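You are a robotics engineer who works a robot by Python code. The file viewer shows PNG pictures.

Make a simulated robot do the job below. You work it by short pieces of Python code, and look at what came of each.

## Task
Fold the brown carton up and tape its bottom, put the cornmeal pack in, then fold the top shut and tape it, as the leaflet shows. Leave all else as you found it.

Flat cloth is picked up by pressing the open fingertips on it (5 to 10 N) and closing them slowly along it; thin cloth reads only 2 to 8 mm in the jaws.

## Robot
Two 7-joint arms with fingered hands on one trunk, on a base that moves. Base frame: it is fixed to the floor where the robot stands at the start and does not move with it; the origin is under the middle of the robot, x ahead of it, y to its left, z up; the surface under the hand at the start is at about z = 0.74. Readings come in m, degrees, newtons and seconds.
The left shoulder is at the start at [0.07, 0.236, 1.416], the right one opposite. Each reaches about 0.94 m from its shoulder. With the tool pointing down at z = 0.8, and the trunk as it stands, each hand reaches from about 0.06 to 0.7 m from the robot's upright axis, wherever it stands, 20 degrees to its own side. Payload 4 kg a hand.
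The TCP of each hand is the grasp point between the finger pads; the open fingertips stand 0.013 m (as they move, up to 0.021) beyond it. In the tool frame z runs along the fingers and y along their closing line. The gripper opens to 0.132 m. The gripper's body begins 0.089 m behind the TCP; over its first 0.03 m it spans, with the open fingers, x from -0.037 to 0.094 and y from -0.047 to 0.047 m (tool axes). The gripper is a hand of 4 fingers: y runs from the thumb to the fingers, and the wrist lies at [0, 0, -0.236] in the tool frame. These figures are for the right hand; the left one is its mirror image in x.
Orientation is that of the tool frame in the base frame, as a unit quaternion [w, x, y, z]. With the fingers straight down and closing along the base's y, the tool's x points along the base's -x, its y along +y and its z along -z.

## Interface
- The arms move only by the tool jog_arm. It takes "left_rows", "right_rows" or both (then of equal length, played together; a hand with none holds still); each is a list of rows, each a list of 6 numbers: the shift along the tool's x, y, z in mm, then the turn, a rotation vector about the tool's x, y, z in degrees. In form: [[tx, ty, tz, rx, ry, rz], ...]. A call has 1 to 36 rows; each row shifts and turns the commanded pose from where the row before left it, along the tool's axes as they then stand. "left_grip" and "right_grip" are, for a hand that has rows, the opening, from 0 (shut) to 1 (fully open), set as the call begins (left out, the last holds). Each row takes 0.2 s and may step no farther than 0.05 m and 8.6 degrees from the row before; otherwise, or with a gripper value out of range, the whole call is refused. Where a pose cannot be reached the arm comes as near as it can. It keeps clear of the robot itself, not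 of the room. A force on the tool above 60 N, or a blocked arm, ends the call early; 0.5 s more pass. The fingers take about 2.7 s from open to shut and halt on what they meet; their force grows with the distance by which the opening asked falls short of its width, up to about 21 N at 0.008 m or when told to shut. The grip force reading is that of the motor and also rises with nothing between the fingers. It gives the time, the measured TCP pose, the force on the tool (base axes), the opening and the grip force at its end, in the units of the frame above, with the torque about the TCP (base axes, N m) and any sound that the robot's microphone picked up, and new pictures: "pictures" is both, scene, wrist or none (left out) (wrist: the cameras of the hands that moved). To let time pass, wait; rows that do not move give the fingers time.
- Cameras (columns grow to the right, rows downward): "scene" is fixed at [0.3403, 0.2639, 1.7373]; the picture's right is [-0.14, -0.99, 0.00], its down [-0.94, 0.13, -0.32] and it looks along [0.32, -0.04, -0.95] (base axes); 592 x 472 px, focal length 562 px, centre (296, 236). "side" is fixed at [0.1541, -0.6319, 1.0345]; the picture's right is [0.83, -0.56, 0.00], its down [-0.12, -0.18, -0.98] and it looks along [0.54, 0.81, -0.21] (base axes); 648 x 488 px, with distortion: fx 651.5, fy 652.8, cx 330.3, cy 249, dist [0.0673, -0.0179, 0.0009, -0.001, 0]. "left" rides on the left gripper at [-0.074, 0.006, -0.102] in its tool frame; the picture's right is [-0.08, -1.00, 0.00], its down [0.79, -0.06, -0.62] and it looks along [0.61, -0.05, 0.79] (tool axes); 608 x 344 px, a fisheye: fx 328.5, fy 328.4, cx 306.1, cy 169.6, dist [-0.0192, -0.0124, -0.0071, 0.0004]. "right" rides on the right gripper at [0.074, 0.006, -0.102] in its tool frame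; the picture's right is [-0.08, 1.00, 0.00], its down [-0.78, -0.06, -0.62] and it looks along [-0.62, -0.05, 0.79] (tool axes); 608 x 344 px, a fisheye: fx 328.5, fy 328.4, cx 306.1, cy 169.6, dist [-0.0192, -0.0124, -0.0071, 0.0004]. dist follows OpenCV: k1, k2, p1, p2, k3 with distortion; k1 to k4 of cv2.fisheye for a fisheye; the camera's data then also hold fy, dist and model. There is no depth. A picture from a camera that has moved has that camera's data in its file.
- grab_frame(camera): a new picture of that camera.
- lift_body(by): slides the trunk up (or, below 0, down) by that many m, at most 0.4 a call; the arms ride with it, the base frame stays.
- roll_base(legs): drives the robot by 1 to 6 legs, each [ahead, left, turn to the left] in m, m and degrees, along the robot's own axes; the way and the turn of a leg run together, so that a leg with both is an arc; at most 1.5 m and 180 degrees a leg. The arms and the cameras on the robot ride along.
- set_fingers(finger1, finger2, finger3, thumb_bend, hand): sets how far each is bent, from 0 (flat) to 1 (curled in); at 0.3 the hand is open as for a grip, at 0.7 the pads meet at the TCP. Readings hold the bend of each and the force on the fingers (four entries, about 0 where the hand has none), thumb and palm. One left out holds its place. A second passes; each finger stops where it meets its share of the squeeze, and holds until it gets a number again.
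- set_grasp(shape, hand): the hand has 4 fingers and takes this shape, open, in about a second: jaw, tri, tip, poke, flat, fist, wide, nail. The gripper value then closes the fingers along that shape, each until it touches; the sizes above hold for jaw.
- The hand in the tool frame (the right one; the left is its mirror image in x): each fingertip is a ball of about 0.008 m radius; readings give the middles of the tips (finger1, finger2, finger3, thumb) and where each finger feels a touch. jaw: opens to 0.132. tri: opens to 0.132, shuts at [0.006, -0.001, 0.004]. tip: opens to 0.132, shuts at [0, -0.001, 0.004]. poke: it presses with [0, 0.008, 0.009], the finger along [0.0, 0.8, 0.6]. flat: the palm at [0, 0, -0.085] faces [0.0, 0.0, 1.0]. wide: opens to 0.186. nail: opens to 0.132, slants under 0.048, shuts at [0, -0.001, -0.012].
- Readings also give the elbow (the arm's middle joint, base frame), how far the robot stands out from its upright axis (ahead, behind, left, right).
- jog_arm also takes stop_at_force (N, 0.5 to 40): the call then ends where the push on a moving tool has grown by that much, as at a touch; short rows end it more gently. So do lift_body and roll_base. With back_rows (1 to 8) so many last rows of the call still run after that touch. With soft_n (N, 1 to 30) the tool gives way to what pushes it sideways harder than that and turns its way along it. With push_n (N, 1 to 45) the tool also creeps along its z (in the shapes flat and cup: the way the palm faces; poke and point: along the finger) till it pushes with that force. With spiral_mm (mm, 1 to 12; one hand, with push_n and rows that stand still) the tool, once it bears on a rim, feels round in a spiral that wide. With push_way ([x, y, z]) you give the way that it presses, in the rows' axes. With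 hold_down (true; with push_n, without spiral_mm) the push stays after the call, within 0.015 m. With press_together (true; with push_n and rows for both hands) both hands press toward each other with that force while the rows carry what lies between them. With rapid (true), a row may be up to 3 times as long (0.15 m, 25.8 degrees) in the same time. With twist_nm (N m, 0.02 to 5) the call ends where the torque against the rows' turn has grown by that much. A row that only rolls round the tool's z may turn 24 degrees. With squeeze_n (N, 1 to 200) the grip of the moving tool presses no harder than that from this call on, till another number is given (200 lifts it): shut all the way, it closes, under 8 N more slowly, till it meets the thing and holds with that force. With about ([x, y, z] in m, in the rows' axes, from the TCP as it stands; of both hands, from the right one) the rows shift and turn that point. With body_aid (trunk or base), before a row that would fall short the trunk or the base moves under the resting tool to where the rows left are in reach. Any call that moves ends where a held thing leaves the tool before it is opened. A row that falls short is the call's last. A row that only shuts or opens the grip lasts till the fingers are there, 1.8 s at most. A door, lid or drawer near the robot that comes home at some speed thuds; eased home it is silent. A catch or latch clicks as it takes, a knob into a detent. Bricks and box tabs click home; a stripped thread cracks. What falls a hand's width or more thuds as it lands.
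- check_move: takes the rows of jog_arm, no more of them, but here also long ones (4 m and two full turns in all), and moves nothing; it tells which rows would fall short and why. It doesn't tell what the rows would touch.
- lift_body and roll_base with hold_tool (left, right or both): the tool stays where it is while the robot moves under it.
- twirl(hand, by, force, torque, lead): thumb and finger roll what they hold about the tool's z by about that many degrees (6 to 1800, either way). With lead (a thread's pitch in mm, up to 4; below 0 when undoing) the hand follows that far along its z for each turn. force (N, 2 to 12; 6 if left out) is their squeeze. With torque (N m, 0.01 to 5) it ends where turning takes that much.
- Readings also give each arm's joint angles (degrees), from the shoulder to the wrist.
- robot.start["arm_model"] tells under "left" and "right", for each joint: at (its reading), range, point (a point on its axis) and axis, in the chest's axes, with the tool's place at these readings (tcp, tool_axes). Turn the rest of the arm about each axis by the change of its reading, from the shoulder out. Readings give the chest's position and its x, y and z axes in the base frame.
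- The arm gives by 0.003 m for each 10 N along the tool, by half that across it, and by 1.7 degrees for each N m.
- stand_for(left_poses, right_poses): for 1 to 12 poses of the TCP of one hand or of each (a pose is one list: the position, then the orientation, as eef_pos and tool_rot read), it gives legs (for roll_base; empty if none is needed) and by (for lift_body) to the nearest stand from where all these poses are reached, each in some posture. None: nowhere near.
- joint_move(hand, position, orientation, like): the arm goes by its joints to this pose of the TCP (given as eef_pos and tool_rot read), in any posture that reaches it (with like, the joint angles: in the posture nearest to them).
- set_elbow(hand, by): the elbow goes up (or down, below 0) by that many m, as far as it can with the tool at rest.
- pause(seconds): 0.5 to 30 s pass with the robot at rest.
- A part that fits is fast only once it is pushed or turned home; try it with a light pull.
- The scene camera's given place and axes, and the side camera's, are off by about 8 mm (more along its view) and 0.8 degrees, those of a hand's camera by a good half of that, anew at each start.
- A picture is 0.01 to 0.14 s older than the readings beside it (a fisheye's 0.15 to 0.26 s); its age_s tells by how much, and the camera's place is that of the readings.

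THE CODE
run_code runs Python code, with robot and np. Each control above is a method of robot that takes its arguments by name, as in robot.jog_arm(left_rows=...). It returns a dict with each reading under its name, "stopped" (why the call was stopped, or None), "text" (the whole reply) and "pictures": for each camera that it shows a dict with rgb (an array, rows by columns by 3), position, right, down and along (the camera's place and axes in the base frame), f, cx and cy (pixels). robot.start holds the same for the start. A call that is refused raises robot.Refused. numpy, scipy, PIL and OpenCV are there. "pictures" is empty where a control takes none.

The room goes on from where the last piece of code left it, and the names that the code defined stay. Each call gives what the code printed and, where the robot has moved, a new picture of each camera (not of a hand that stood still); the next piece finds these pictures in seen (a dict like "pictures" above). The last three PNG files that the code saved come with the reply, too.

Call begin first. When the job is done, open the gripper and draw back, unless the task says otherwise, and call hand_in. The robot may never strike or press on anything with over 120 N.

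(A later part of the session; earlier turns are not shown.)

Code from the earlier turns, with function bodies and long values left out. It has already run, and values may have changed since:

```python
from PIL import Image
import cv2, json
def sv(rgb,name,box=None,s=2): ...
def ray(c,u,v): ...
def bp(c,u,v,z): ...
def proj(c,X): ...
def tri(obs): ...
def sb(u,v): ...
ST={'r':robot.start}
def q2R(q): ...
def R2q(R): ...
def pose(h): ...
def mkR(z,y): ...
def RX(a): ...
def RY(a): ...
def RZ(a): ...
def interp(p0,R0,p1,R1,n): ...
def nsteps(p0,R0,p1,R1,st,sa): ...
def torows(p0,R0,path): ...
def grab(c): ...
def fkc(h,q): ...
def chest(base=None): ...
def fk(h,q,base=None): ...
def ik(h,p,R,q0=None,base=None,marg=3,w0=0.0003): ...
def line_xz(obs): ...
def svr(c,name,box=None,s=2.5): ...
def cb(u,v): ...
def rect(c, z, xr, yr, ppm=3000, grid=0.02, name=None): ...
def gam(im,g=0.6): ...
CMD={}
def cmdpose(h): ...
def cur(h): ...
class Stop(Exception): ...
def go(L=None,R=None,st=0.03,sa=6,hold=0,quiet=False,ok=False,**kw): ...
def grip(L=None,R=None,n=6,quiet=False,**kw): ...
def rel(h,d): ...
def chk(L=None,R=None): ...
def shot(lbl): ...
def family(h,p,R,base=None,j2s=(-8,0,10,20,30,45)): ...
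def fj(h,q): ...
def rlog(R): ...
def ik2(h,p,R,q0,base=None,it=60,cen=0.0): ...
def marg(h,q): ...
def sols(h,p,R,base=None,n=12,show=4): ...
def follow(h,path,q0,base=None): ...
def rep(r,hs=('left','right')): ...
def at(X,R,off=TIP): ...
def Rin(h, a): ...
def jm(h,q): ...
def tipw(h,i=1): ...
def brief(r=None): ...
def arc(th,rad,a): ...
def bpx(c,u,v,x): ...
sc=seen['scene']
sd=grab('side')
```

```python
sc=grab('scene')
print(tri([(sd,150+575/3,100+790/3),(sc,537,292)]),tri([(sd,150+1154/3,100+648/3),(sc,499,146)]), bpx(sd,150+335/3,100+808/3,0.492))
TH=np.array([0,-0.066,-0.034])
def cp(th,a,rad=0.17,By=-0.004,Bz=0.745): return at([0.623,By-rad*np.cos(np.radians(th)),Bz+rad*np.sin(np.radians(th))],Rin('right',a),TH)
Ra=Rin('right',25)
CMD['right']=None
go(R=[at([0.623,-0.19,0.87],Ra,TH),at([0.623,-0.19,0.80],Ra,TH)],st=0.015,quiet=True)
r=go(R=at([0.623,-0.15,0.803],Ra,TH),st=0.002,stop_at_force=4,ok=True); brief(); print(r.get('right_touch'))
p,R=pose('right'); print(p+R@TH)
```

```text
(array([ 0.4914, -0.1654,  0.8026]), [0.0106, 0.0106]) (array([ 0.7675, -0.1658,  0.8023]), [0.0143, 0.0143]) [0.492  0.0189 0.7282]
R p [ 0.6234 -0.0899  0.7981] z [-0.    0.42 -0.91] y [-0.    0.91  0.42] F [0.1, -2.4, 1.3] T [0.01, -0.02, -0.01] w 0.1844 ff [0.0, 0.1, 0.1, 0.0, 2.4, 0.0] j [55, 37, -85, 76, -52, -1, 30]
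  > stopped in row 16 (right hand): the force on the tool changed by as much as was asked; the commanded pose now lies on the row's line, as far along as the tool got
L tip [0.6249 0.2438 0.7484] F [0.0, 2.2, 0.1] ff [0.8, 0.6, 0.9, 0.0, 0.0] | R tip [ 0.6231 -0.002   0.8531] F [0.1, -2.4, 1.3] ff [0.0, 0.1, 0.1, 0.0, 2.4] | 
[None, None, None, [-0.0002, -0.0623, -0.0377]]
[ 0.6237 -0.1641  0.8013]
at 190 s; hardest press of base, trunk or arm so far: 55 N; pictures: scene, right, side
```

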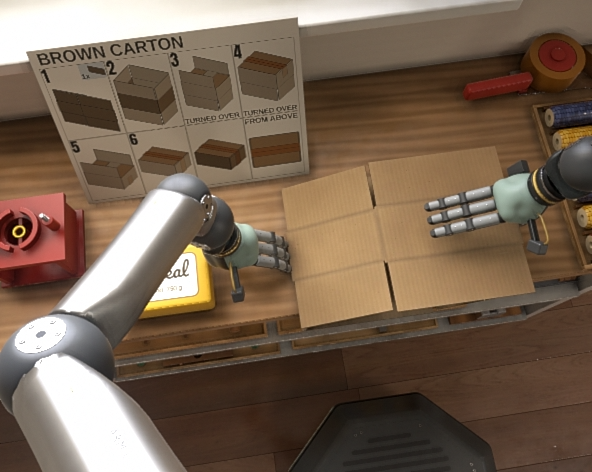

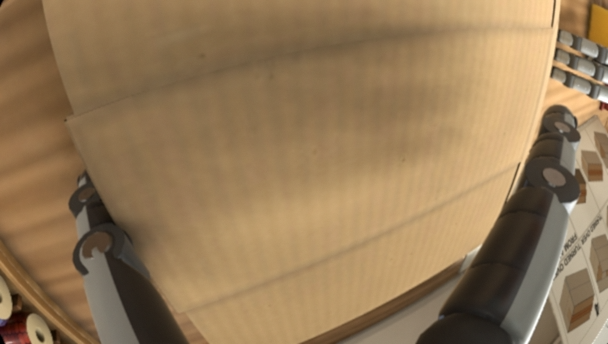

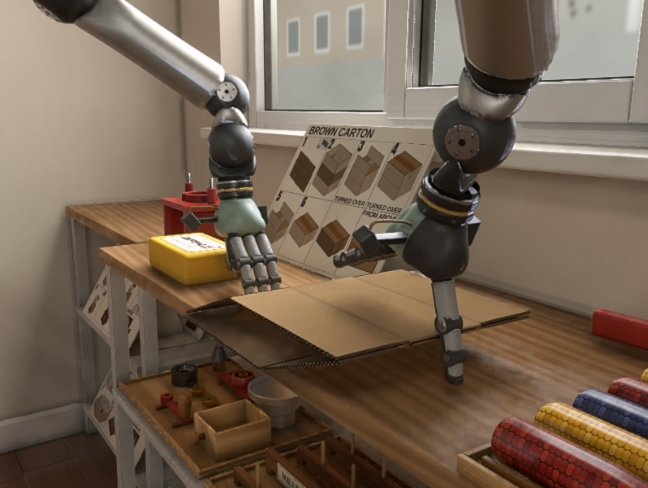

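```python
def rb():
    r=ST['r']; p,R=pose('right'); t=r.get('right_touch') or [None]*4
    print('TH',(p+R@TH).round(3),'FR',r['right_ft_force'],'ff',r['right_finger forces'][:6],'FL',r['left_ft_force'],'touch',t[4-1],r['right_joint angles'][1])
for th,rad,a in ((24,0.169,25),(32,0.168,24),(42,0.168,22),(52,0.169,20),(62,0.169,18)):
    r=go(R=cp(th,a,rad,By=0.0),st=0.005,hold=2,quiet=True); rb()
    if np.linalg.norm(r['right_ft_force'])>15: break
```

```text
R p [ 0.623  -0.0906  0.8023] z [-0.    0.42 -0.91] y [-0.    0.91  0.42] F [-0.2, -5.0, 2.0] T [-0.1, 0.02, 0.01] w 0.1833 ff [0.0, 0.1, 0.0, 0.0, 5.3, 0.0] j [55, 37, -85, 77, -53, -2, 30]
  > stopped in row 3 (left hand): the held thing left the tool; the commanded pose is now the measured one
Traceback (most recent call last):
  File "code38", line 6, in <module>
    r=go(R=cp(th,a,rad,By=0.0),st=0.005,hold=2,quiet=True); rb()
  File "code14", line 42, in go
    if bad and not ok: raise Stop()
                       ^^^^^^^^^^^^
Stop
at 191 s; hardest press of base, trunk or arm so far: 55 N; pictures: scene, side
```

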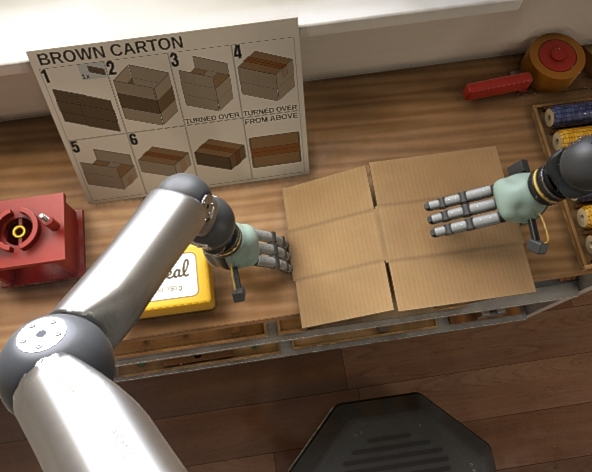

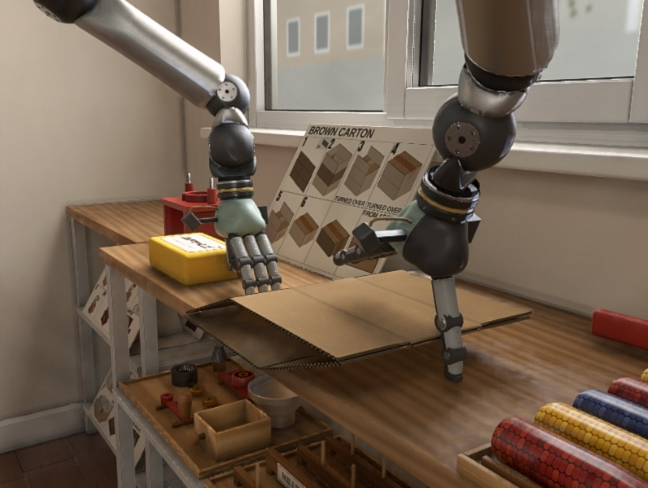

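```python
def gor(**kw):
    for i in range(6):
        r=go(ok=True,quiet=True,**kw)
        if r['stopped'] and 'held thing' in r['stopped']:
            CMD.clear(); print('(held-thing stop)'); continue
        if r['stopped'] or 'out of reach' in r['text']:
            rep(r); raise Stop()
        return r
    raise Stop()
CMD.clear()
gor(L=at([0.623,0.240,0.7455],Rin('left',10)),st=0.002,sa=1,hold=2); brief()
for th,rad,a in ((24,0.168,25),(32,0.167,24),(42,0.167,22),(52,0.168,20),(62,0.168,18)):
    r=gor(R=cp(th,a,rad,By=0.0),st=0.005,hold=2); rb()
    if np.linalg.norm(r['right_ft_force'])>15: break
```

```text
L tip [0.6226 0.2413 0.7464] F [0.0, 5.9, 5.0] ff [3.6, 3.0, 4.0, 0.0, 0.1] | R tip [ 0.6222 -0.005   0.857 ] F [-0.3, -8.5, 3.8] ff [0.0, 0.0, 0.0, 0.0, 10.4] | 
TH [ 0.623 -0.161  0.814] FR [-0.6, -11.9, 5.0] ff [0.0, 0.0, 0.0, 0.1, 12.6, 0.0] FL [0.2, 7.4, 3.8] touch [0.0005, -0.0627, -0.0359] 37.3
TH [ 0.624 -0.144  0.835] FR [-0.4, -3.3, 2.7] ff [0.1, 0.0, 0.1, 0.0, 4.2, 0.1] FL [-0.1, 5.0, 4.6] touch [0.0008, -0.0672, -0.0389] 36.7
TH [ 0.623 -0.13   0.862] FR [0.4, -10.0, 8.4] ff [0.0, 0.0, 0.0, 0.0, 12.0, 0.0] FL [-0.8, 6.1, 4.3] touch [0.0002, -0.0637, -0.035] 34.9
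TH [ 0.622 -0.104  0.878] FR [-0.7, -3.1, 1.8] ff [0.0, 0.0, 0.1, 0.0, 3.7, 0.1] FL [0.7, 2.8, 3.4] touch [-0.0002, -0.0696, -0.0399] 32.2
TH [ 0.623 -0.08   0.895] FR [-0.3, -3.2, 3.5] ff [0.0, 0.0, 0.0, 0.1, 3.9, 0.1] FL [0.2, 3.7, 2.8] touch [0.0001, -0.0568, -0.0374] 28.3
at 202 s; hardest press of base, trunk or arm so far: 55 N; pictures: scene, right, left, side
```

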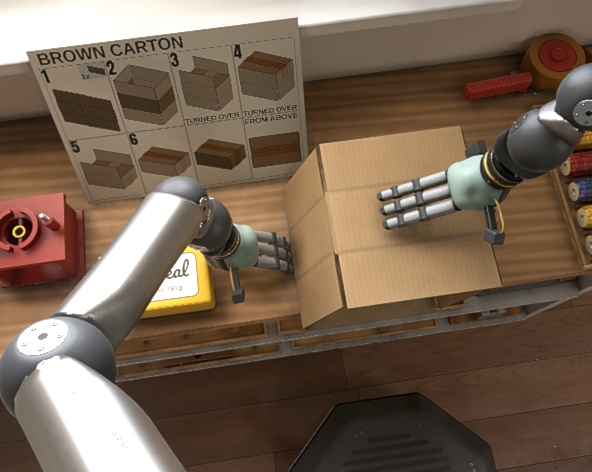

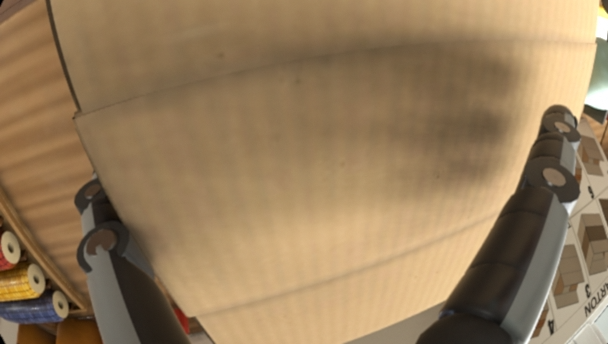

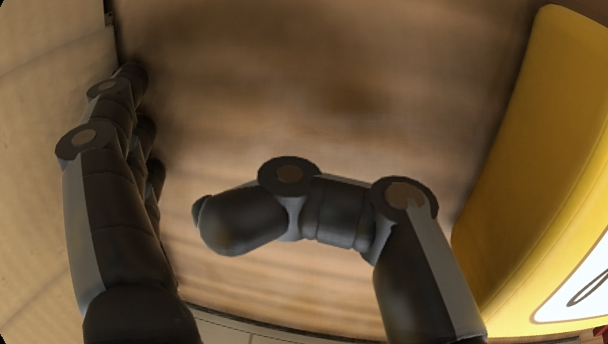

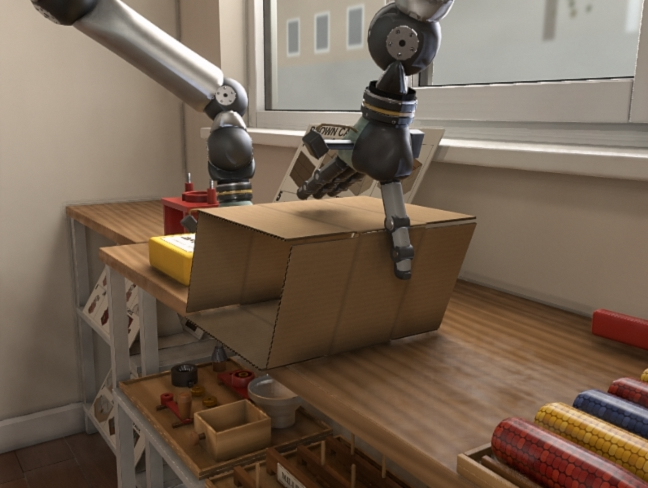

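```python
for th,rad,a in ((72,0.169,16),(82,0.169,15),(92,0.169,14),(102,0.169,13)):
    r=gor(R=cp(th,a,rad,By=0.0),st=0.005,hold=2); rb()
    if np.linalg.norm(r['right_ft_force'])>15: break
print(ST['r']['right_joint angles'])
```

```text
TH [ 0.622 -0.052  0.904] FR [-0.3, -1.7, 1.2] ff [0.0, 0.0, 0.0, 0.0, 2.0, 0.0] FL [-0.1, 2.6, 2.7] touch [0.0003, -0.0743, -0.0373] 23.8
TH [ 0.623 -0.024  0.913] FR [-0.8, -1.2, 0.7] ff [0.1, 0.0, 0.0, 0.0, 0.9, 0.0] FL [0.6, 2.2, 2.7] touch [0.0005, -0.0597, -0.0351] 19.0
TH [0.621 0.006 0.914] FR [-0.7, -1.4, 1.9] ff [0.0, 0.0, 0.0, 0.0, 1.7, 0.0] FL [0.6, 1.8, 3.4] touch [-0.0001, -0.0728, -0.0352] 14.0
TH [0.622 0.036 0.911] FR [0.4, -1.4, 0.0] ff [0.0, 0.0, 0.0, 0.0, 0.8, 0.0] FL [0.3, 1.9, 2.9] touch [-0.0002, -0.0832, -0.0009] 8.7
[66.9, 8.7, -85.9, 73.1, -71.4, -15.7, 58.3]
at 210 s; hardest press of base, trunk or arm so far: 55 N; pictures: scene, right, side
```

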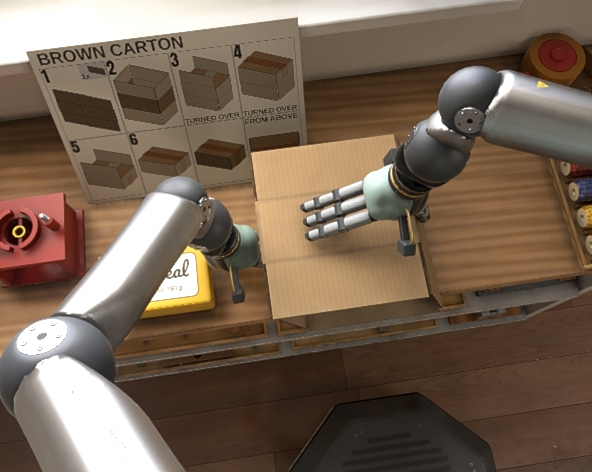

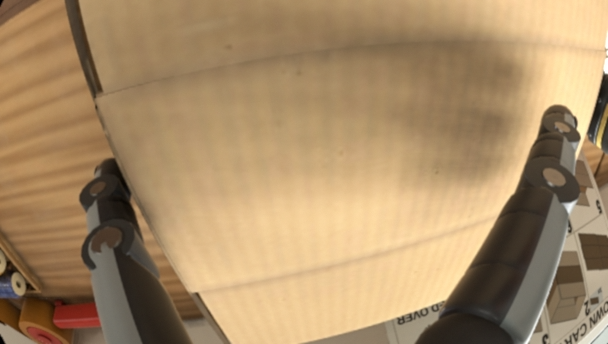

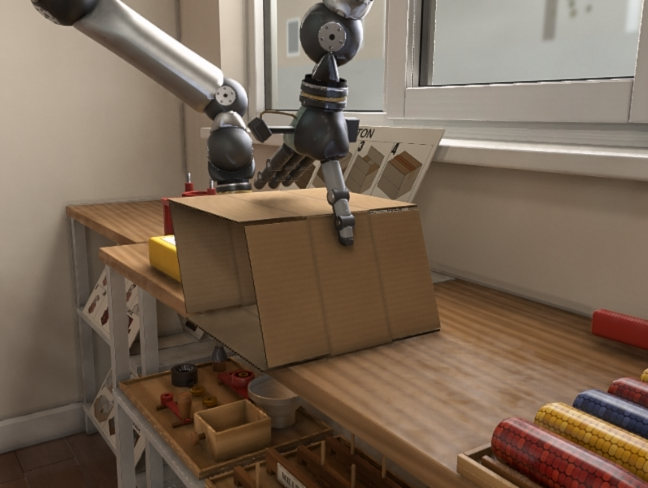

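```python
def wallang(lbl=''):
    return None
s1=grab('side')
r=gor(R=[cp(85,13,0.18,By=0.0),cp(62,13,0.185,By=0.0)],st=0.005,hold=4); rb()
s2=grab('side')
def rectx(c,x,yr,zr,ppm=2500,grid=0.02):
    H=int((zr[1]-zr[0])*ppm); W=int((yr[1]-yr[0])*ppm)
    zs=zr[1]-np.arange(H)/ppm; ys=yr[1]-np.arange(W)/ppm
    Z,Y=np.meshgrid(zs,ys,indexing='ij')
    uv=proj(c,np.stack([np.full(Z.size,x),Y.ravel(),Z.ravel()],1)).astype(np.float32)
    im=gam(cv2.remap(c['rgb'],uv[:,0].reshape(H,W),uv[:,1].reshape(H,W),cv2.INTER_CUBIC),0.7); ov=im.copy()
    for z in np.arange(np.ceil(zr[0]/grid)*grid,zr[1],grid):
        v=int((zr[1]-z)*ppm); cv2.line(ov,(0,v),(W,v),(0,255,255),1)
        for i in (im,ov): cv2.putText(i,'%.2f'%z,(2,v-2),0,0.4,(255,255,255),1)
    for y in np.arange(np.ceil(yr[0]/grid)*grid,yr[1],grid):
        u=int((yr[1]-y)*ppm); cv2.line(ov,(u,0),(u,H),(0,255,255),1)
        for i in (im,ov): cv2.putText(i,'%.2f'%y,(u+2,12),0,0.35,(255,255,255),1)
    return cv2.addWeighted(im,0.75,ov,0.25,0)
Image.fromarray(np.hstack([rectx(s,0.492,(-0.08,0.30),(0.72,0.94),1800) for s in (s1,s2)])).save('a.png')
```

```text
TH [ 0.624 -0.086  0.907] FR [0.9, -0.6, -0.3] ff [0.0, 0.1, 0.0, 0.0, 0.1, 0.0] FL [-0.2, 1.1, 2.1] touch None 26.6
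at 217 s; hardest press of base, trunk or arm so far: 55 N; pictures: scene, right, side, a.png
```

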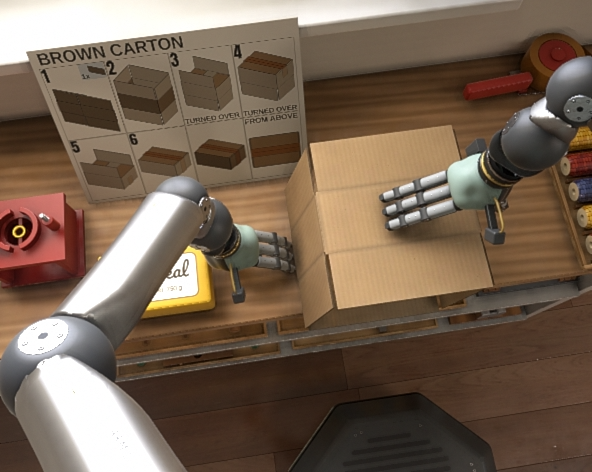

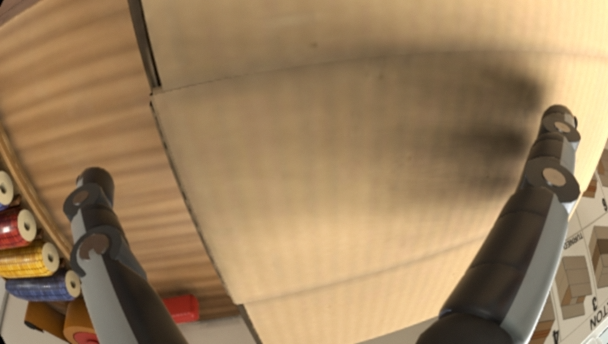

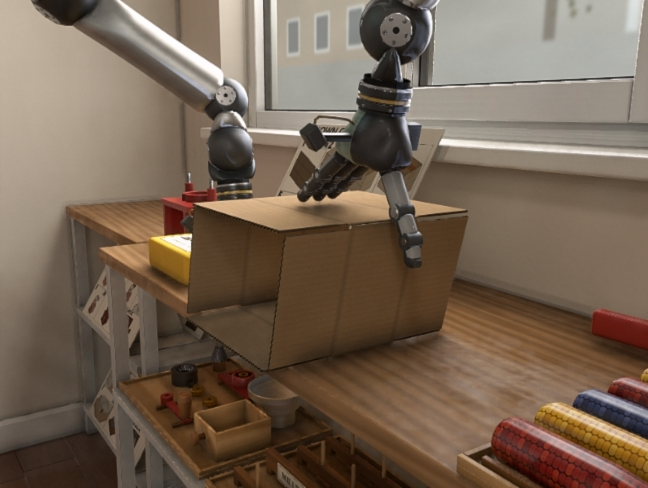

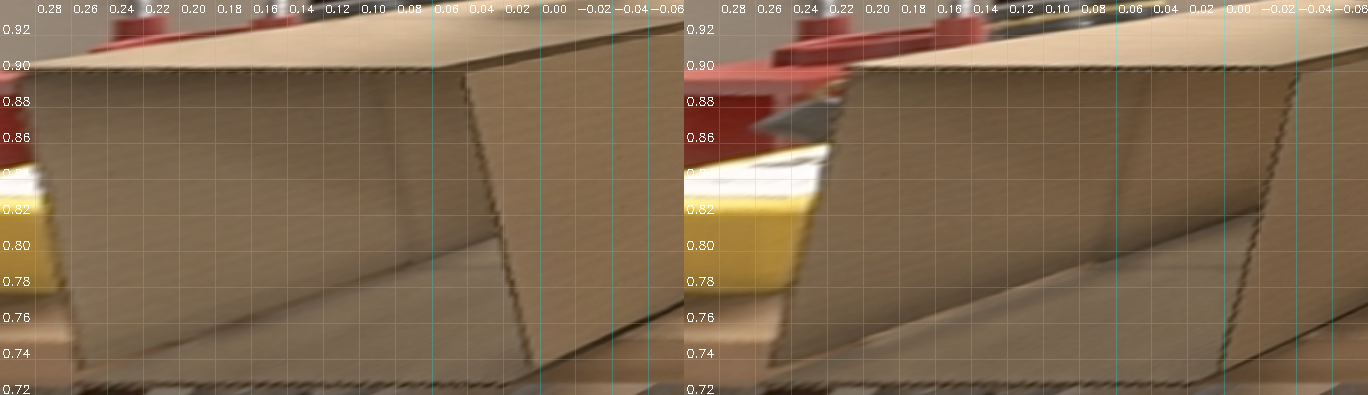

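```python
TT=np.array([0,-0.0935,-0.0075])
def wp(th,a=18,r=0.135,gap=0.008):
    t=np.radians(th); return at([0.623,-0.003-r*np.cos(t)-gap*np.sin(t),0.742+r*np.sin(t)-gap*np.cos(t)],Rin('right',a),TT)
r=gor(R=[cp(75,14,0.169,By=0.0),cp(88,14,0.169,By=0.0),wp(102,14)],st=0.005,hold=2); rb()
gor(L=at([0.623,0.241,0.7485],Rin('left',14)),st=0.004,sa=2,hold=1); brief()
r=gor(R=wp(110,16),st=0.004,hold=2); rb()
gor(L=[at([0.623,0.27,0.755],Rin('left',12)),at([0.623,0.30,0.80],Rin('left',12))],st=0.01,hold=1); brief()
r=gor(R=wp(118,18),st=0.003,hold=4); rb(); print(ST['r']['right_joint angles'])
s1=grab('side')
Image.fromarray(rectx(s1,0.492,(-0.08,0.36),(0.72,0.94),1800)).save('a.png')
```

```text
TH [0.623 0.036 0.908] FR [0.7, -1.0, 0.9] ff [0.0, 0.0, 0.0, 0.0, 1.1, 0.0] FL [-0.1, 0.4, 2.0] touch [-0.0006, -0.0689, -0.0345] 9.0
(held-thing stop)
L tip [0.6235 0.2412 0.7487] F [0.2, -0.8, 0.5] ff [0.0, 0.0, 0.1, 0.0, 0.0] | R tip [0.6227 0.2052 0.9284] F [-0.2, -0.5, -1.0] ff [0.1, 0.1, 0.0, 0.0, 0.3] | 
TH [0.625 0.054 0.906] FR [-0.2, -1.2, -0.4] ff [0.1, 0.0, 0.0, 0.0, 1.5, 0.0] FL [0.0, 1.8, 0.5] touch [0.0002, -0.0881, -0.0031] 7.6
(held-thing stop)
L tip [0.6229 0.2997 0.7995] F [-0.2, -0.3, 0.7] ff [0.0, 0.1, 0.1, 0.0, 0.1] | R tip [0.6251 0.2221 0.9325] F [-0.2, -0.5, 1.2] ff [0.0, 0.0, 0.1, 0.0, 0.3] | 
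TH [0.622 0.072 0.898] FR [0.0, -0.2, 0.5] ff [0.0, 0.0, 0.1, 0.0, 0.6, 0.0] FL [-0.5, -0.8, 0.2] touch [0.0004, -0.0617, -0.0408] 6.4
[64.4, 6.4, -84.4, 69.8, -66.7, -15.2, 54.9]
at 233 s; hardest press of base, trunk or arm so far: 55 N; pictures: scene, right, left, side, a.png
```

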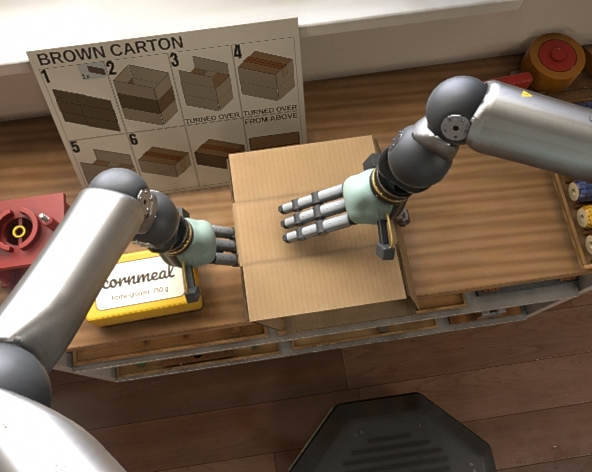

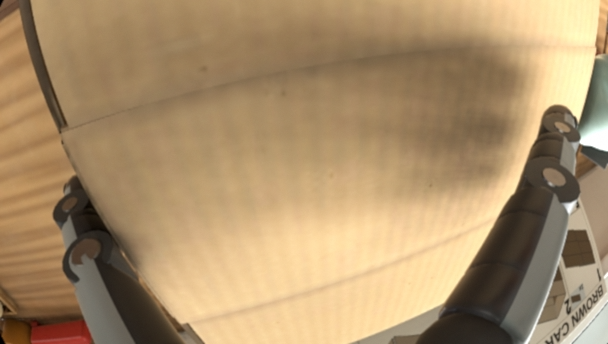

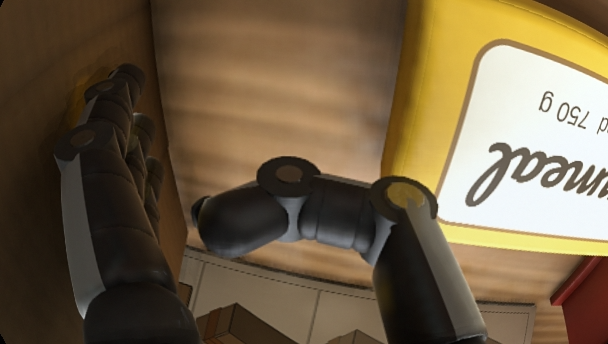

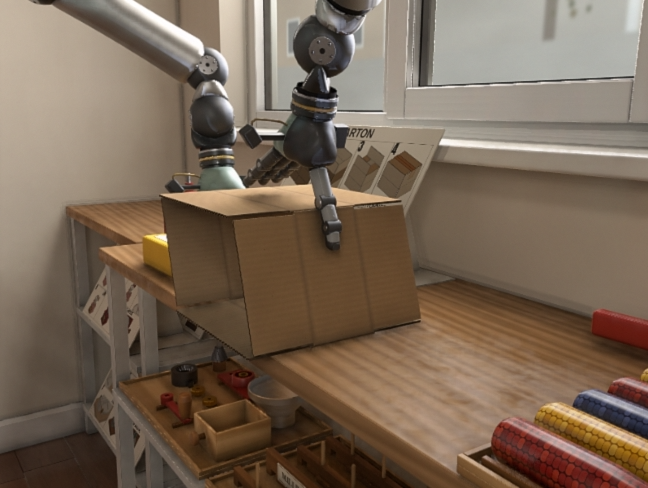

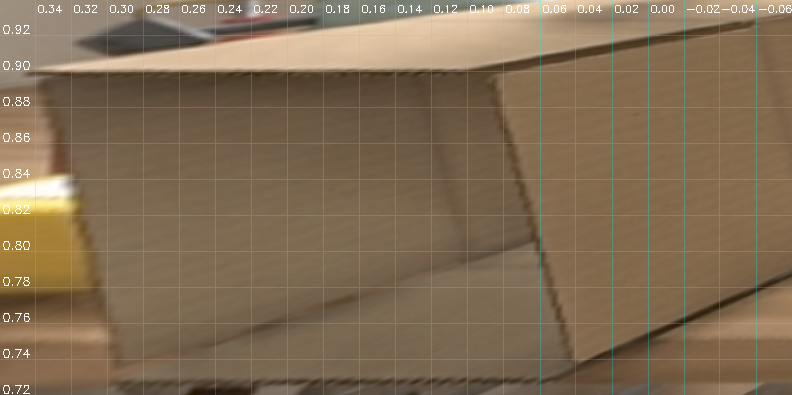

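```python
gor(L=[at([0.623,0.335,0.83],Rin('left',12)),at([0.60,0.40,0.90],Rin('left',15))],st=0.015)
ST['r']=robot.set_fingers(finger1=0.2,finger2=0.2,finger3=0.2,hand='right'); ST['r']=robot.pause(seconds=1); rb(); print(tipw('right'))
CMD['right']=None
for i in range(3):
    r=gor(R=rel('right',[0,0.012,-0.005]),st=0.003,hold=2); rb()
s1=grab('side')
Image.fromarray(rectx(s1,0.492,(-0.04,0.40),(0.72,0.94),1800)).save('a.png')
print(ST['r']['right_joint angles'])
```

```text
(held-thing stop)
TH [0.623 0.073 0.9  ] FR [-0.3, 0.4, 4.3] ff [1.3, 2.2, 0.7, 0.0, 1.4, 0.1] FL [-0.4, 0.5, -0.1] touch [0.0005, -0.059, -0.04] 6.8
[0.6226 0.2294 0.9177]
TH [0.623 0.086 0.896] FR [0.6, 0.9, 4.6] ff [1.2, 2.1, 0.5, 0.0, 1.6, 0.1] FL [-1.1, 0.1, -0.1] touch [0.0001, -0.0874, -0.0022] 4.4
TH [0.624 0.098 0.891] FR [-0.8, 1.4, 2.1] ff [0.2, 1.7, 1.2, 0.0, 0.1, 0.0] FL [0.3, -0.2, -0.3] touch None 2.4
TH [0.623 0.109 0.884] FR [0.2, 0.6, 3.5] ff [1.1, 0.6, 1.0, 0.0, 0.9, 0.1] FL [0.5, -0.3, -0.8] touch [0.0001, -0.0877, -0.0008] 0.0
[63.7, 0.0, -85.6, 61.7, -64.3, -14.9, 52.8]
at 244 s; hardest press of base, trunk or arm so far: 55 N; pictures: scene, right, left, side, a.png
```

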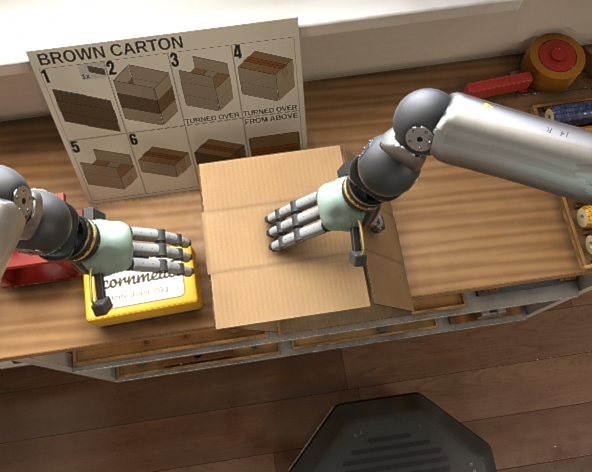

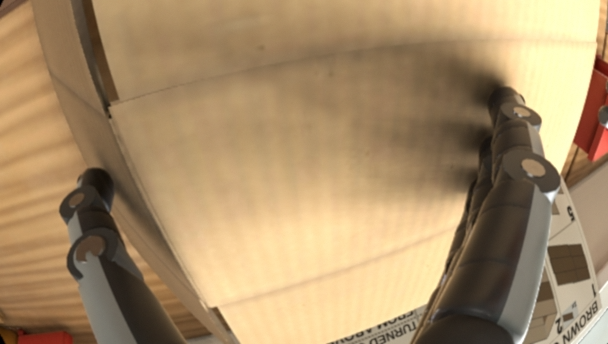

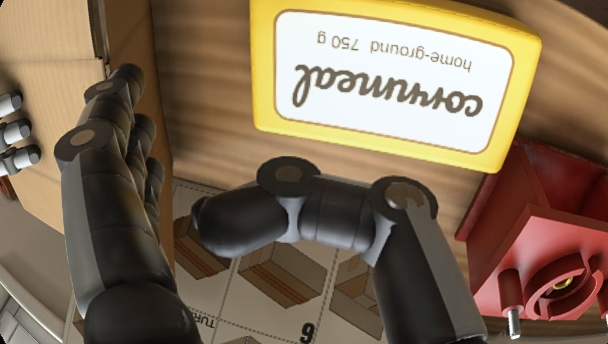

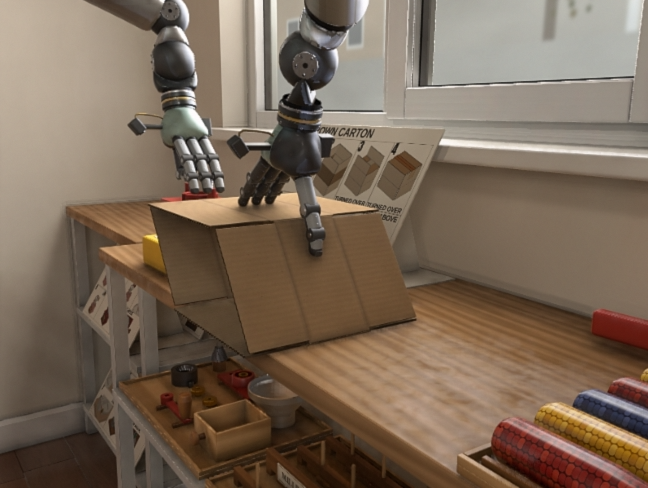

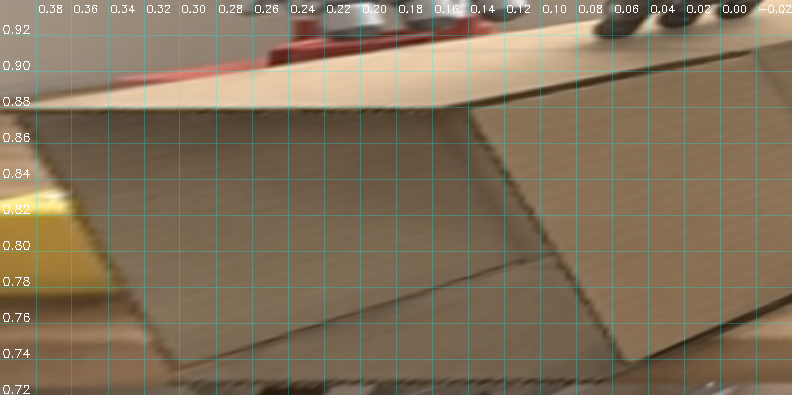

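```python
gor(R=[rel('right',[0,-0.045,0.025]),rel('right',[0,-0.11,0.045])],st=0.005,hold=3); rb()
gor(R=rel('right',[0,-0.10,0.02]),st=0.02,hold=5)
s1=grab('side')
Image.fromarray(rectx(s1,0.492,(-0.04,0.40),(0.72,0.94),1800)).save('a.png')
```

```text
(held-thing stop)
TH [ 0.622 -0.002  0.928] FR [1.0, 0.5, 0.4] ff [0.0, 0.0, 0.0, 0.0, 0.0, 0.1] FL [0.2, 0.1, 0.5] touch None 18.6
at 253 s; hardest press of base, trunk or arm so far: 55 N; pictures: scene, right, side, a.png
```

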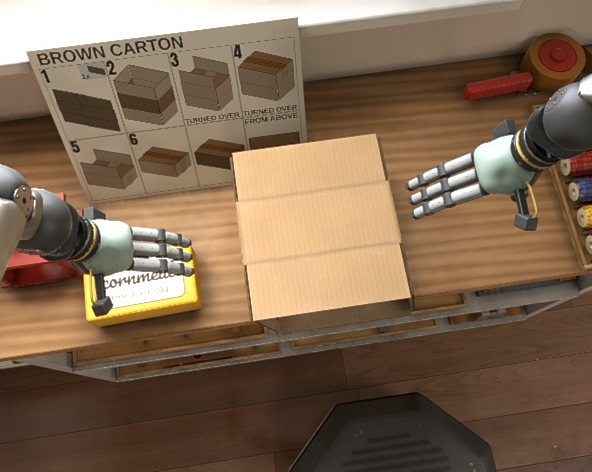

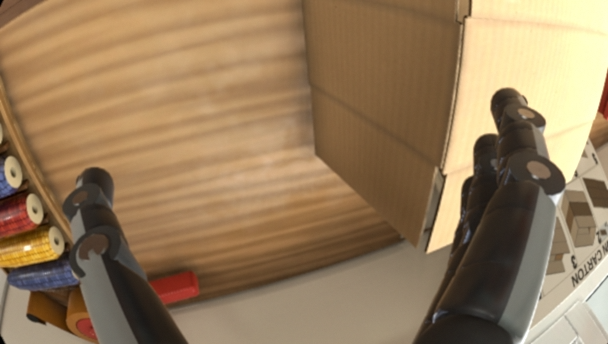

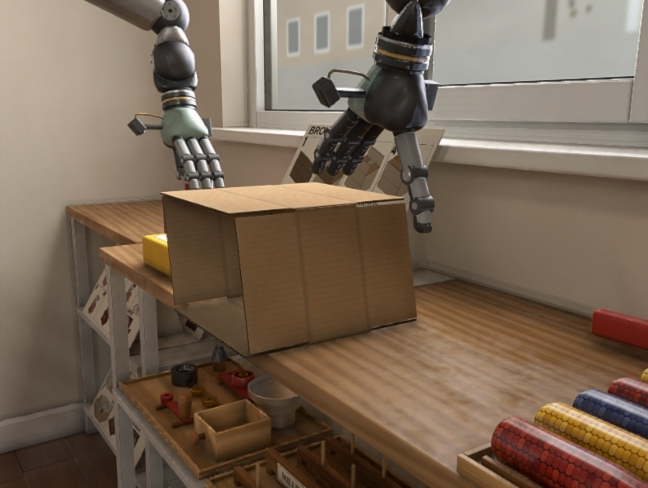

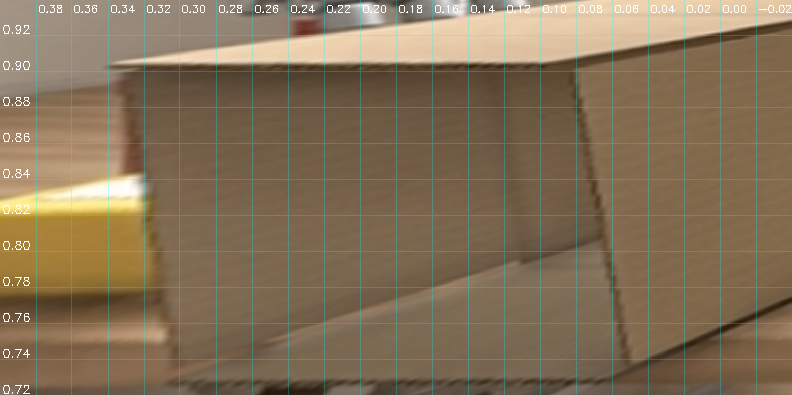

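```python
ST['r']=robot.set_fingers(finger1=0.3,finger2=0.3,finger3=0.3,thumb_bend=1,hand='right'); ST['r']=robot.pause(seconds=2)
CMD.clear()
gor(R=[at([0.623,-0.126,0.86],Rin('right',13)),at([0.623,-0.126,0.765],Rin('right',13))],L=[at([0.623,0.37,0.98],Rin('left',15))]*2,st=0.02)
ST['r']=robot.set_fingers(finger1=0,finger2=0,finger3=0,thumb_bend=0,hand='left'); ST['r']=robot.pause(seconds=2)
r=go(R=at([0.623,-0.126,0.749],Rin('right',13)),st=0.003,stop_at_force=3,ok=True)
def cpl(th,a,By,rad=0.169,Bz=0.745): return at([0.623,By+rad*np.cos(np.radians(th)),Bz+rad*np.sin(np.radians(th))],Rin('left',a),TH)
gor(L=[at([0.623,0.35,0.96],Rin('left',16),TH),at([0.623,0.35,0.909],Rin('left',16),TH)],st=0.015)
print(tipw('left'),tipw('left',3)); 
s1=grab('side')
Image.fromarray(rectx(s1,0.492,(-0.04,0.40),(0.72,0.94),1800)).save('a.png')
```

```text
R p [ 0.6226 -0.1998  0.7363] z [-0.    0.23 -0.97] y [-0.01  0.97  0.23] F [0.2, -0.6, 0.2] T [0.0, -0.01, 0.01] w 0.0574 ff [0.1, 0.0, 0.1, 0.0, 0.1, 0.0] j [52, 37, -86, 64, -54, -5, 20]
[0.6215 0.1784 0.9368] [0.6214 0.3687 0.8768]
at 268 s; hardest press of base, trunk or arm so far: 55 N; pictures: scene, right, left, side, a.png
```

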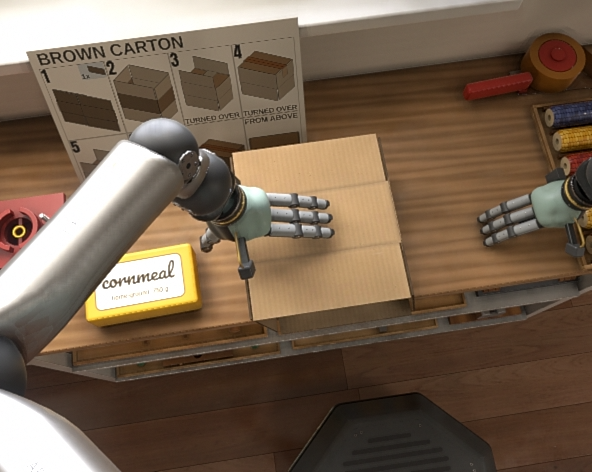

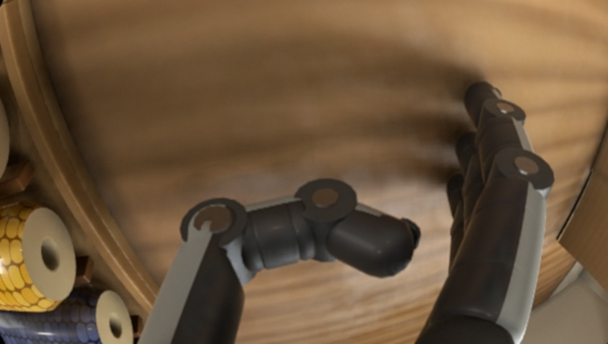

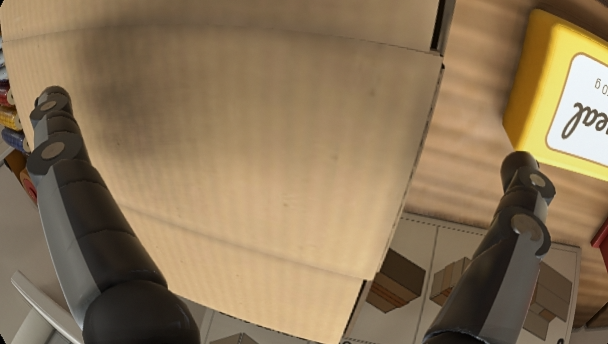

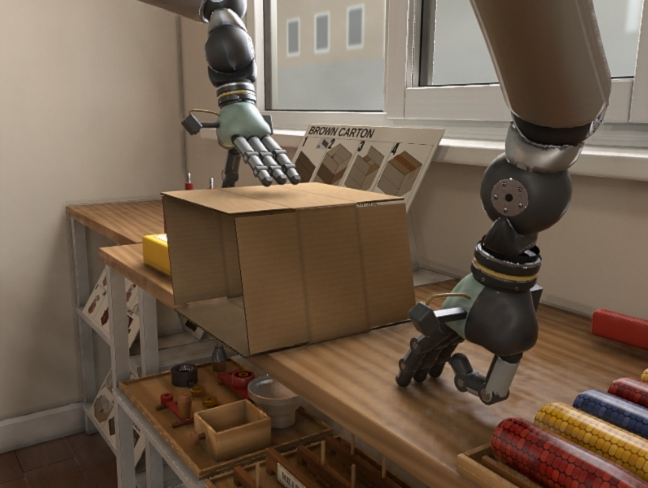

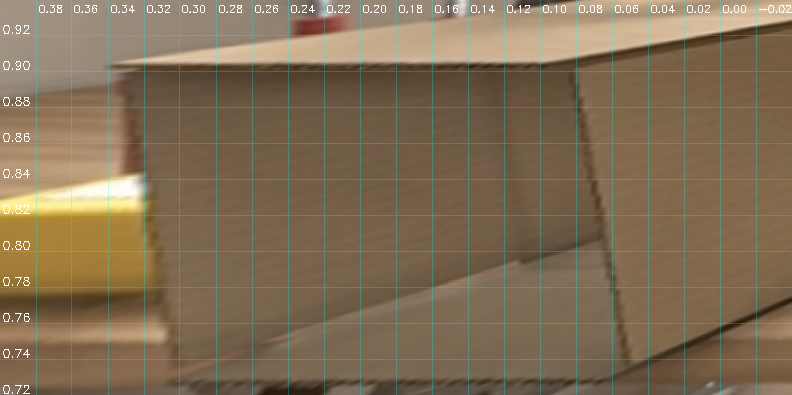

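```python
gor(L=at([0.623,0.17,0.911],Rin('left',16),TH),st=0.008,hold=1); brief()
gor(L=cpl(90,15,0.125),st=0.005,hold=2); brief()
s0=grab('side')
def wpl(th,a,Ay,r=0.135,gap=0.008):
    t=np.radians(th); return at([0.623,Ay+r*np.cos(t)+gap*np.sin(t),0.742+r*np.sin(t)-gap*np.cos(t)],Rin('left',a),TT)
gor(L=[wpl(100,14,0.128),wpl(107,14,0.128)],st=0.004,hold=3); brief()
s1=grab('side')
gor(L=[cpl(88,15,0.125,0.175),cpl(70,15,0.125,0.19)],st=0.005,hold=5); brief()
s2=grab('side')
Image.fromarray(np.hstack([rectx(s,0.492,(-0.20,0.18),(0.72,0.94),1400) for s in (s0,s1,s2)])).save('a.png')
```

```text
L tip [0.6231 0.     0.9361] F [0.0, 0.2, -0.4] ff [0.0, 0.0, 0.1, 0.1, 0.6] | R tip [ 0.6249 -0.126   0.7478] F [0.3, 0.4, -0.5] ff [0.0, 0.1, 0.0, 0.1, 0.0] | 
L tip [ 0.6225 -0.0448  0.9364] F [0.1, 0.8, -0.1] ff [0.0, 0.0, 0.0, 0.0, 0.3] | R tip [ 0.624  -0.1272  0.7476] F [0.0, 0.1, -0.9] ff [0.1, 0.0, 0.0, 0.1, 0.0] | 
L tip [ 0.6225 -0.0947  0.9277] F [0.5, 0.2, -0.1] ff [0.0, 0.1, 0.1, 0.0, 0.3] | R tip [ 0.624  -0.1275  0.7475] F [0.7, 0.2, -0.6] ff [0.0, 0.0, 0.1, 0.0, 0.1] | 
L tip [0.6218 0.0203 0.9466] F [-0.4, -0.3, -0.1] ff [0.1, 0.0, 0.0, 0.1, 0.0] | R tip [ 0.624  -0.1271  0.7477] F [-0.1, -0.6, -0.4] ff [0.0, 0.1, 0.1, 0.0, 0.1] |
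at 287 s; hardest press of base, trunk or arm so far: 55 N; pictures: scene, left, side, a.png
```

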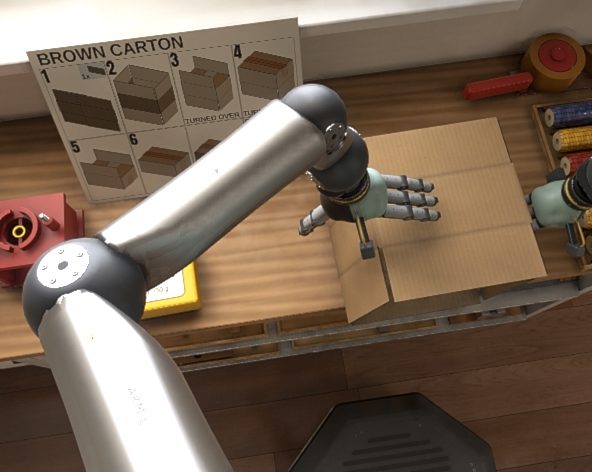

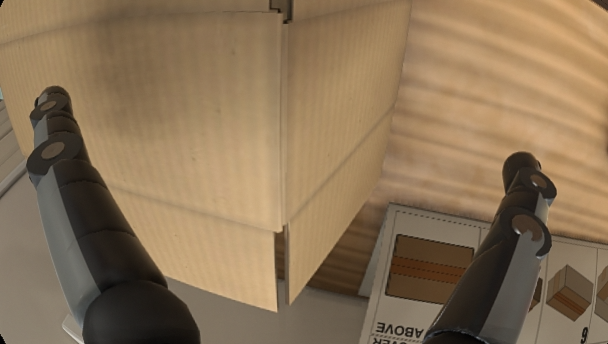

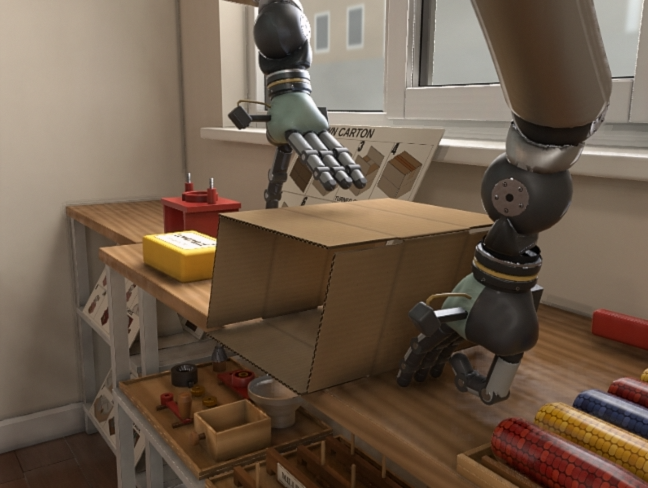

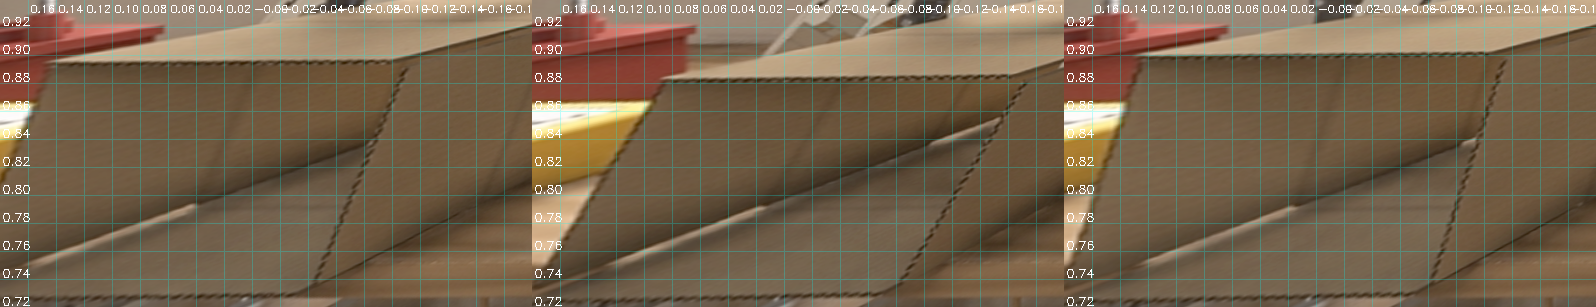

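```python
gor(L=at([0.623,0.20,0.99],Rin('left',14)),R=at([0.623,-0.20,0.83],Rin('right',13)),st=0.015)
gor(R=at([0.623,-0.22,0.97],Rin('right',15)),st=0.02)
ST['r']=robot.set_fingers(finger1=0.3,finger2=0.3,finger3=0.3,thumb_bend=1,hand='left')
ST['r']=robot.set_fingers(finger1=0,finger2=0,finger3=0,thumb_bend=0,hand='right'); ST['r']=robot.pause(seconds=2)
CMD.clear()
gor(L=at([0.623,0.205,0.765],Rin('left',14)),R=at([0.623,-0.16,0.97],Rin('right',16),TH),st=0.02)
gor(L=[at([0.623,0.205,0.7488],Rin('left',14)),at([0.623,0.186,0.7488],Rin('left',14))],st=0.004); brief()
gor(R=at([0.623,-0.145,0.905],Rin('right',16),TH),st=0.01); brief()
s0=grab('side'); 
Image.fromarray(rectx(s0,0.492,(-0.20,0.24),(0.72,0.94),2000)).save('a.png')
```

```text
L tip [0.6234 0.1854 0.7491] F [0.5, 0.2, -0.7] ff [0.0, 0.0, 0.0, 0.1, 0.0] | R tip [0.6241 0.0076 0.9957] F [-0.2, 0.8, 0.2] ff [0.0, 0.1, 0.0, 0.0, 0.1] | 
L tip [0.6237 0.1859 0.7491] F [-0.7, -0.4, -0.1] ff [0.0, 0.0, 0.0, 0.1, 0.0] | R tip [0.6214 0.0234 0.9315] F [0.3, 0.2, 0.3] ff [0.0, 0.0, 0.0, 0.0, 0.1] |
at 304 s; hardest press of base, trunk or arm so far: 55 N; pictures: scene, right, left, side, a.png
```

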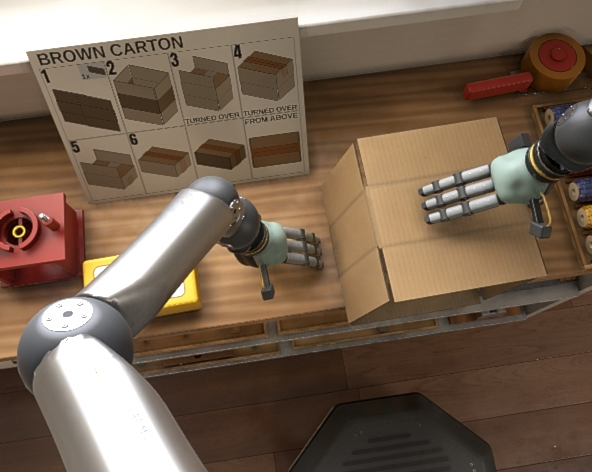

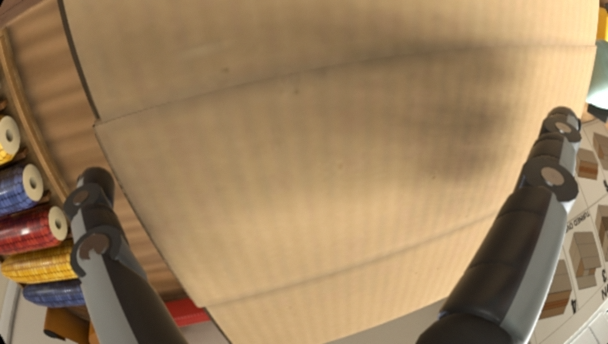

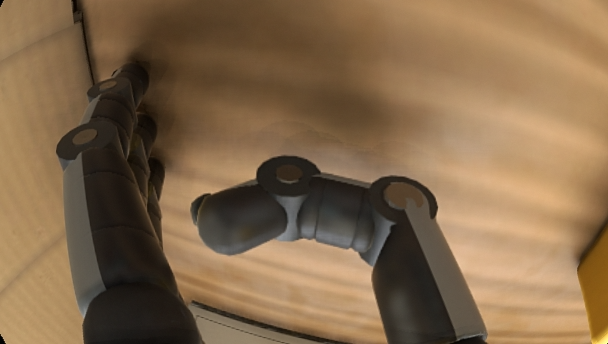

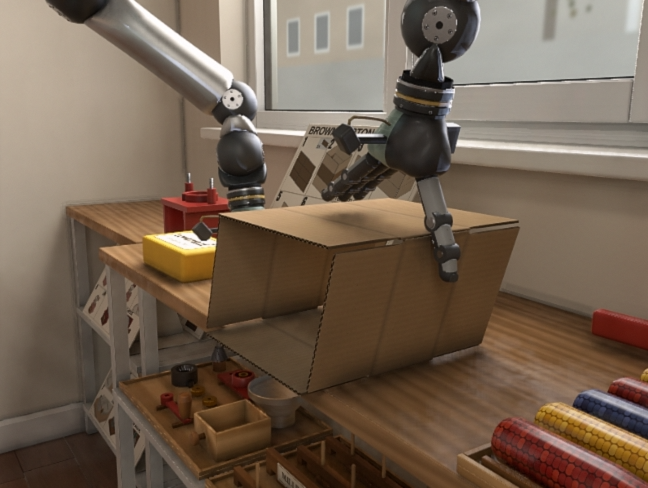

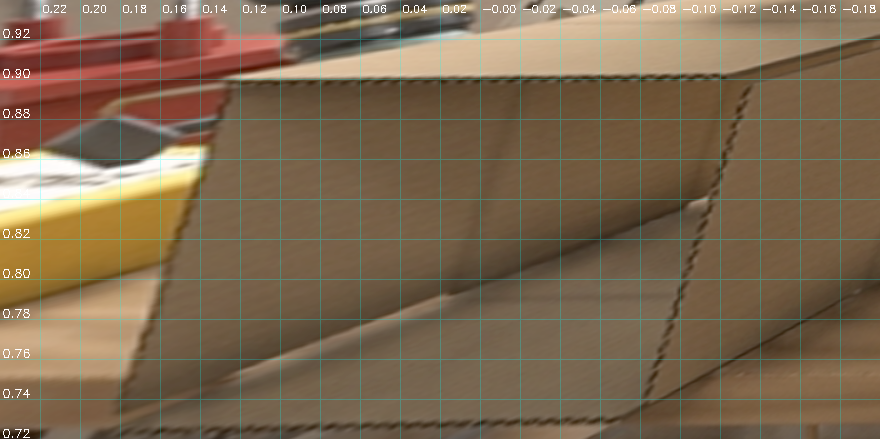

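```python
def wp(th,a,B,r=0.135,gap=0.008):
    t=np.radians(th); return at([0.623,B-r*np.cos(t)-gap*np.sin(t),0.742+r*np.sin(t)-gap*np.cos(t)],Rin('right',a),TT)
gor(R=[cp(74,15,0.169,By=-0.056),cp(88,14,0.169,By=-0.056),wp(102,14,-0.0585)],st=0.005,hold=2); brief()
gor(R=wp(113.5,15,-0.0585),st=0.003,hold=3); brief()
s1=grab('side')
gor(R=[cp(95,14,0.175,By=-0.056),cp(70,14,0.195,By=-0.056)],st=0.005,hold=5); brief()
s2=grab('side')
Image.fromarray(np.hstack([rectx(s,0.492,(-0.10,0.28),(0.72,0.94),2000) for s in (s1,s2)])).save('a.png')
```

```text
L tip [0.6239 0.1866 0.7484] F [0.2, 0.0, 0.8] ff [0.0, 0.0, 0.0, 0.1, 0.1] | R tip [0.6204 0.1512 0.9302] F [0.3, -0.8, 1.0] ff [0.1, 0.0, 0.0, 0.0, 0.8] | 
L tip [0.6238 0.1881 0.7489] F [0.7, 1.6, -0.1] ff [0.1, 0.7, 0.5, 0.0, 0.1] | R tip [0.6214 0.1761 0.9254] F [0.0, -3.5, 2.0] ff [0.1, 0.1, 0.0, 0.1, 3.3] | 
(held-thing stop)
L tip [0.622  0.1875 0.7475] F [-0.6, 0.4, -0.1] ff [0.0, 0.1, 0.1, 0.0, 0.0] | R tip [0.6221 0.0445 0.95  ] F [-0.1, 0.2, 0.0] ff [0.0, 0.1, 0.0, 0.1, 0.0] |
at 321 s; hardest press of base, trunk or arm so far: 55 N; pictures: scene, right, side, a.png
```

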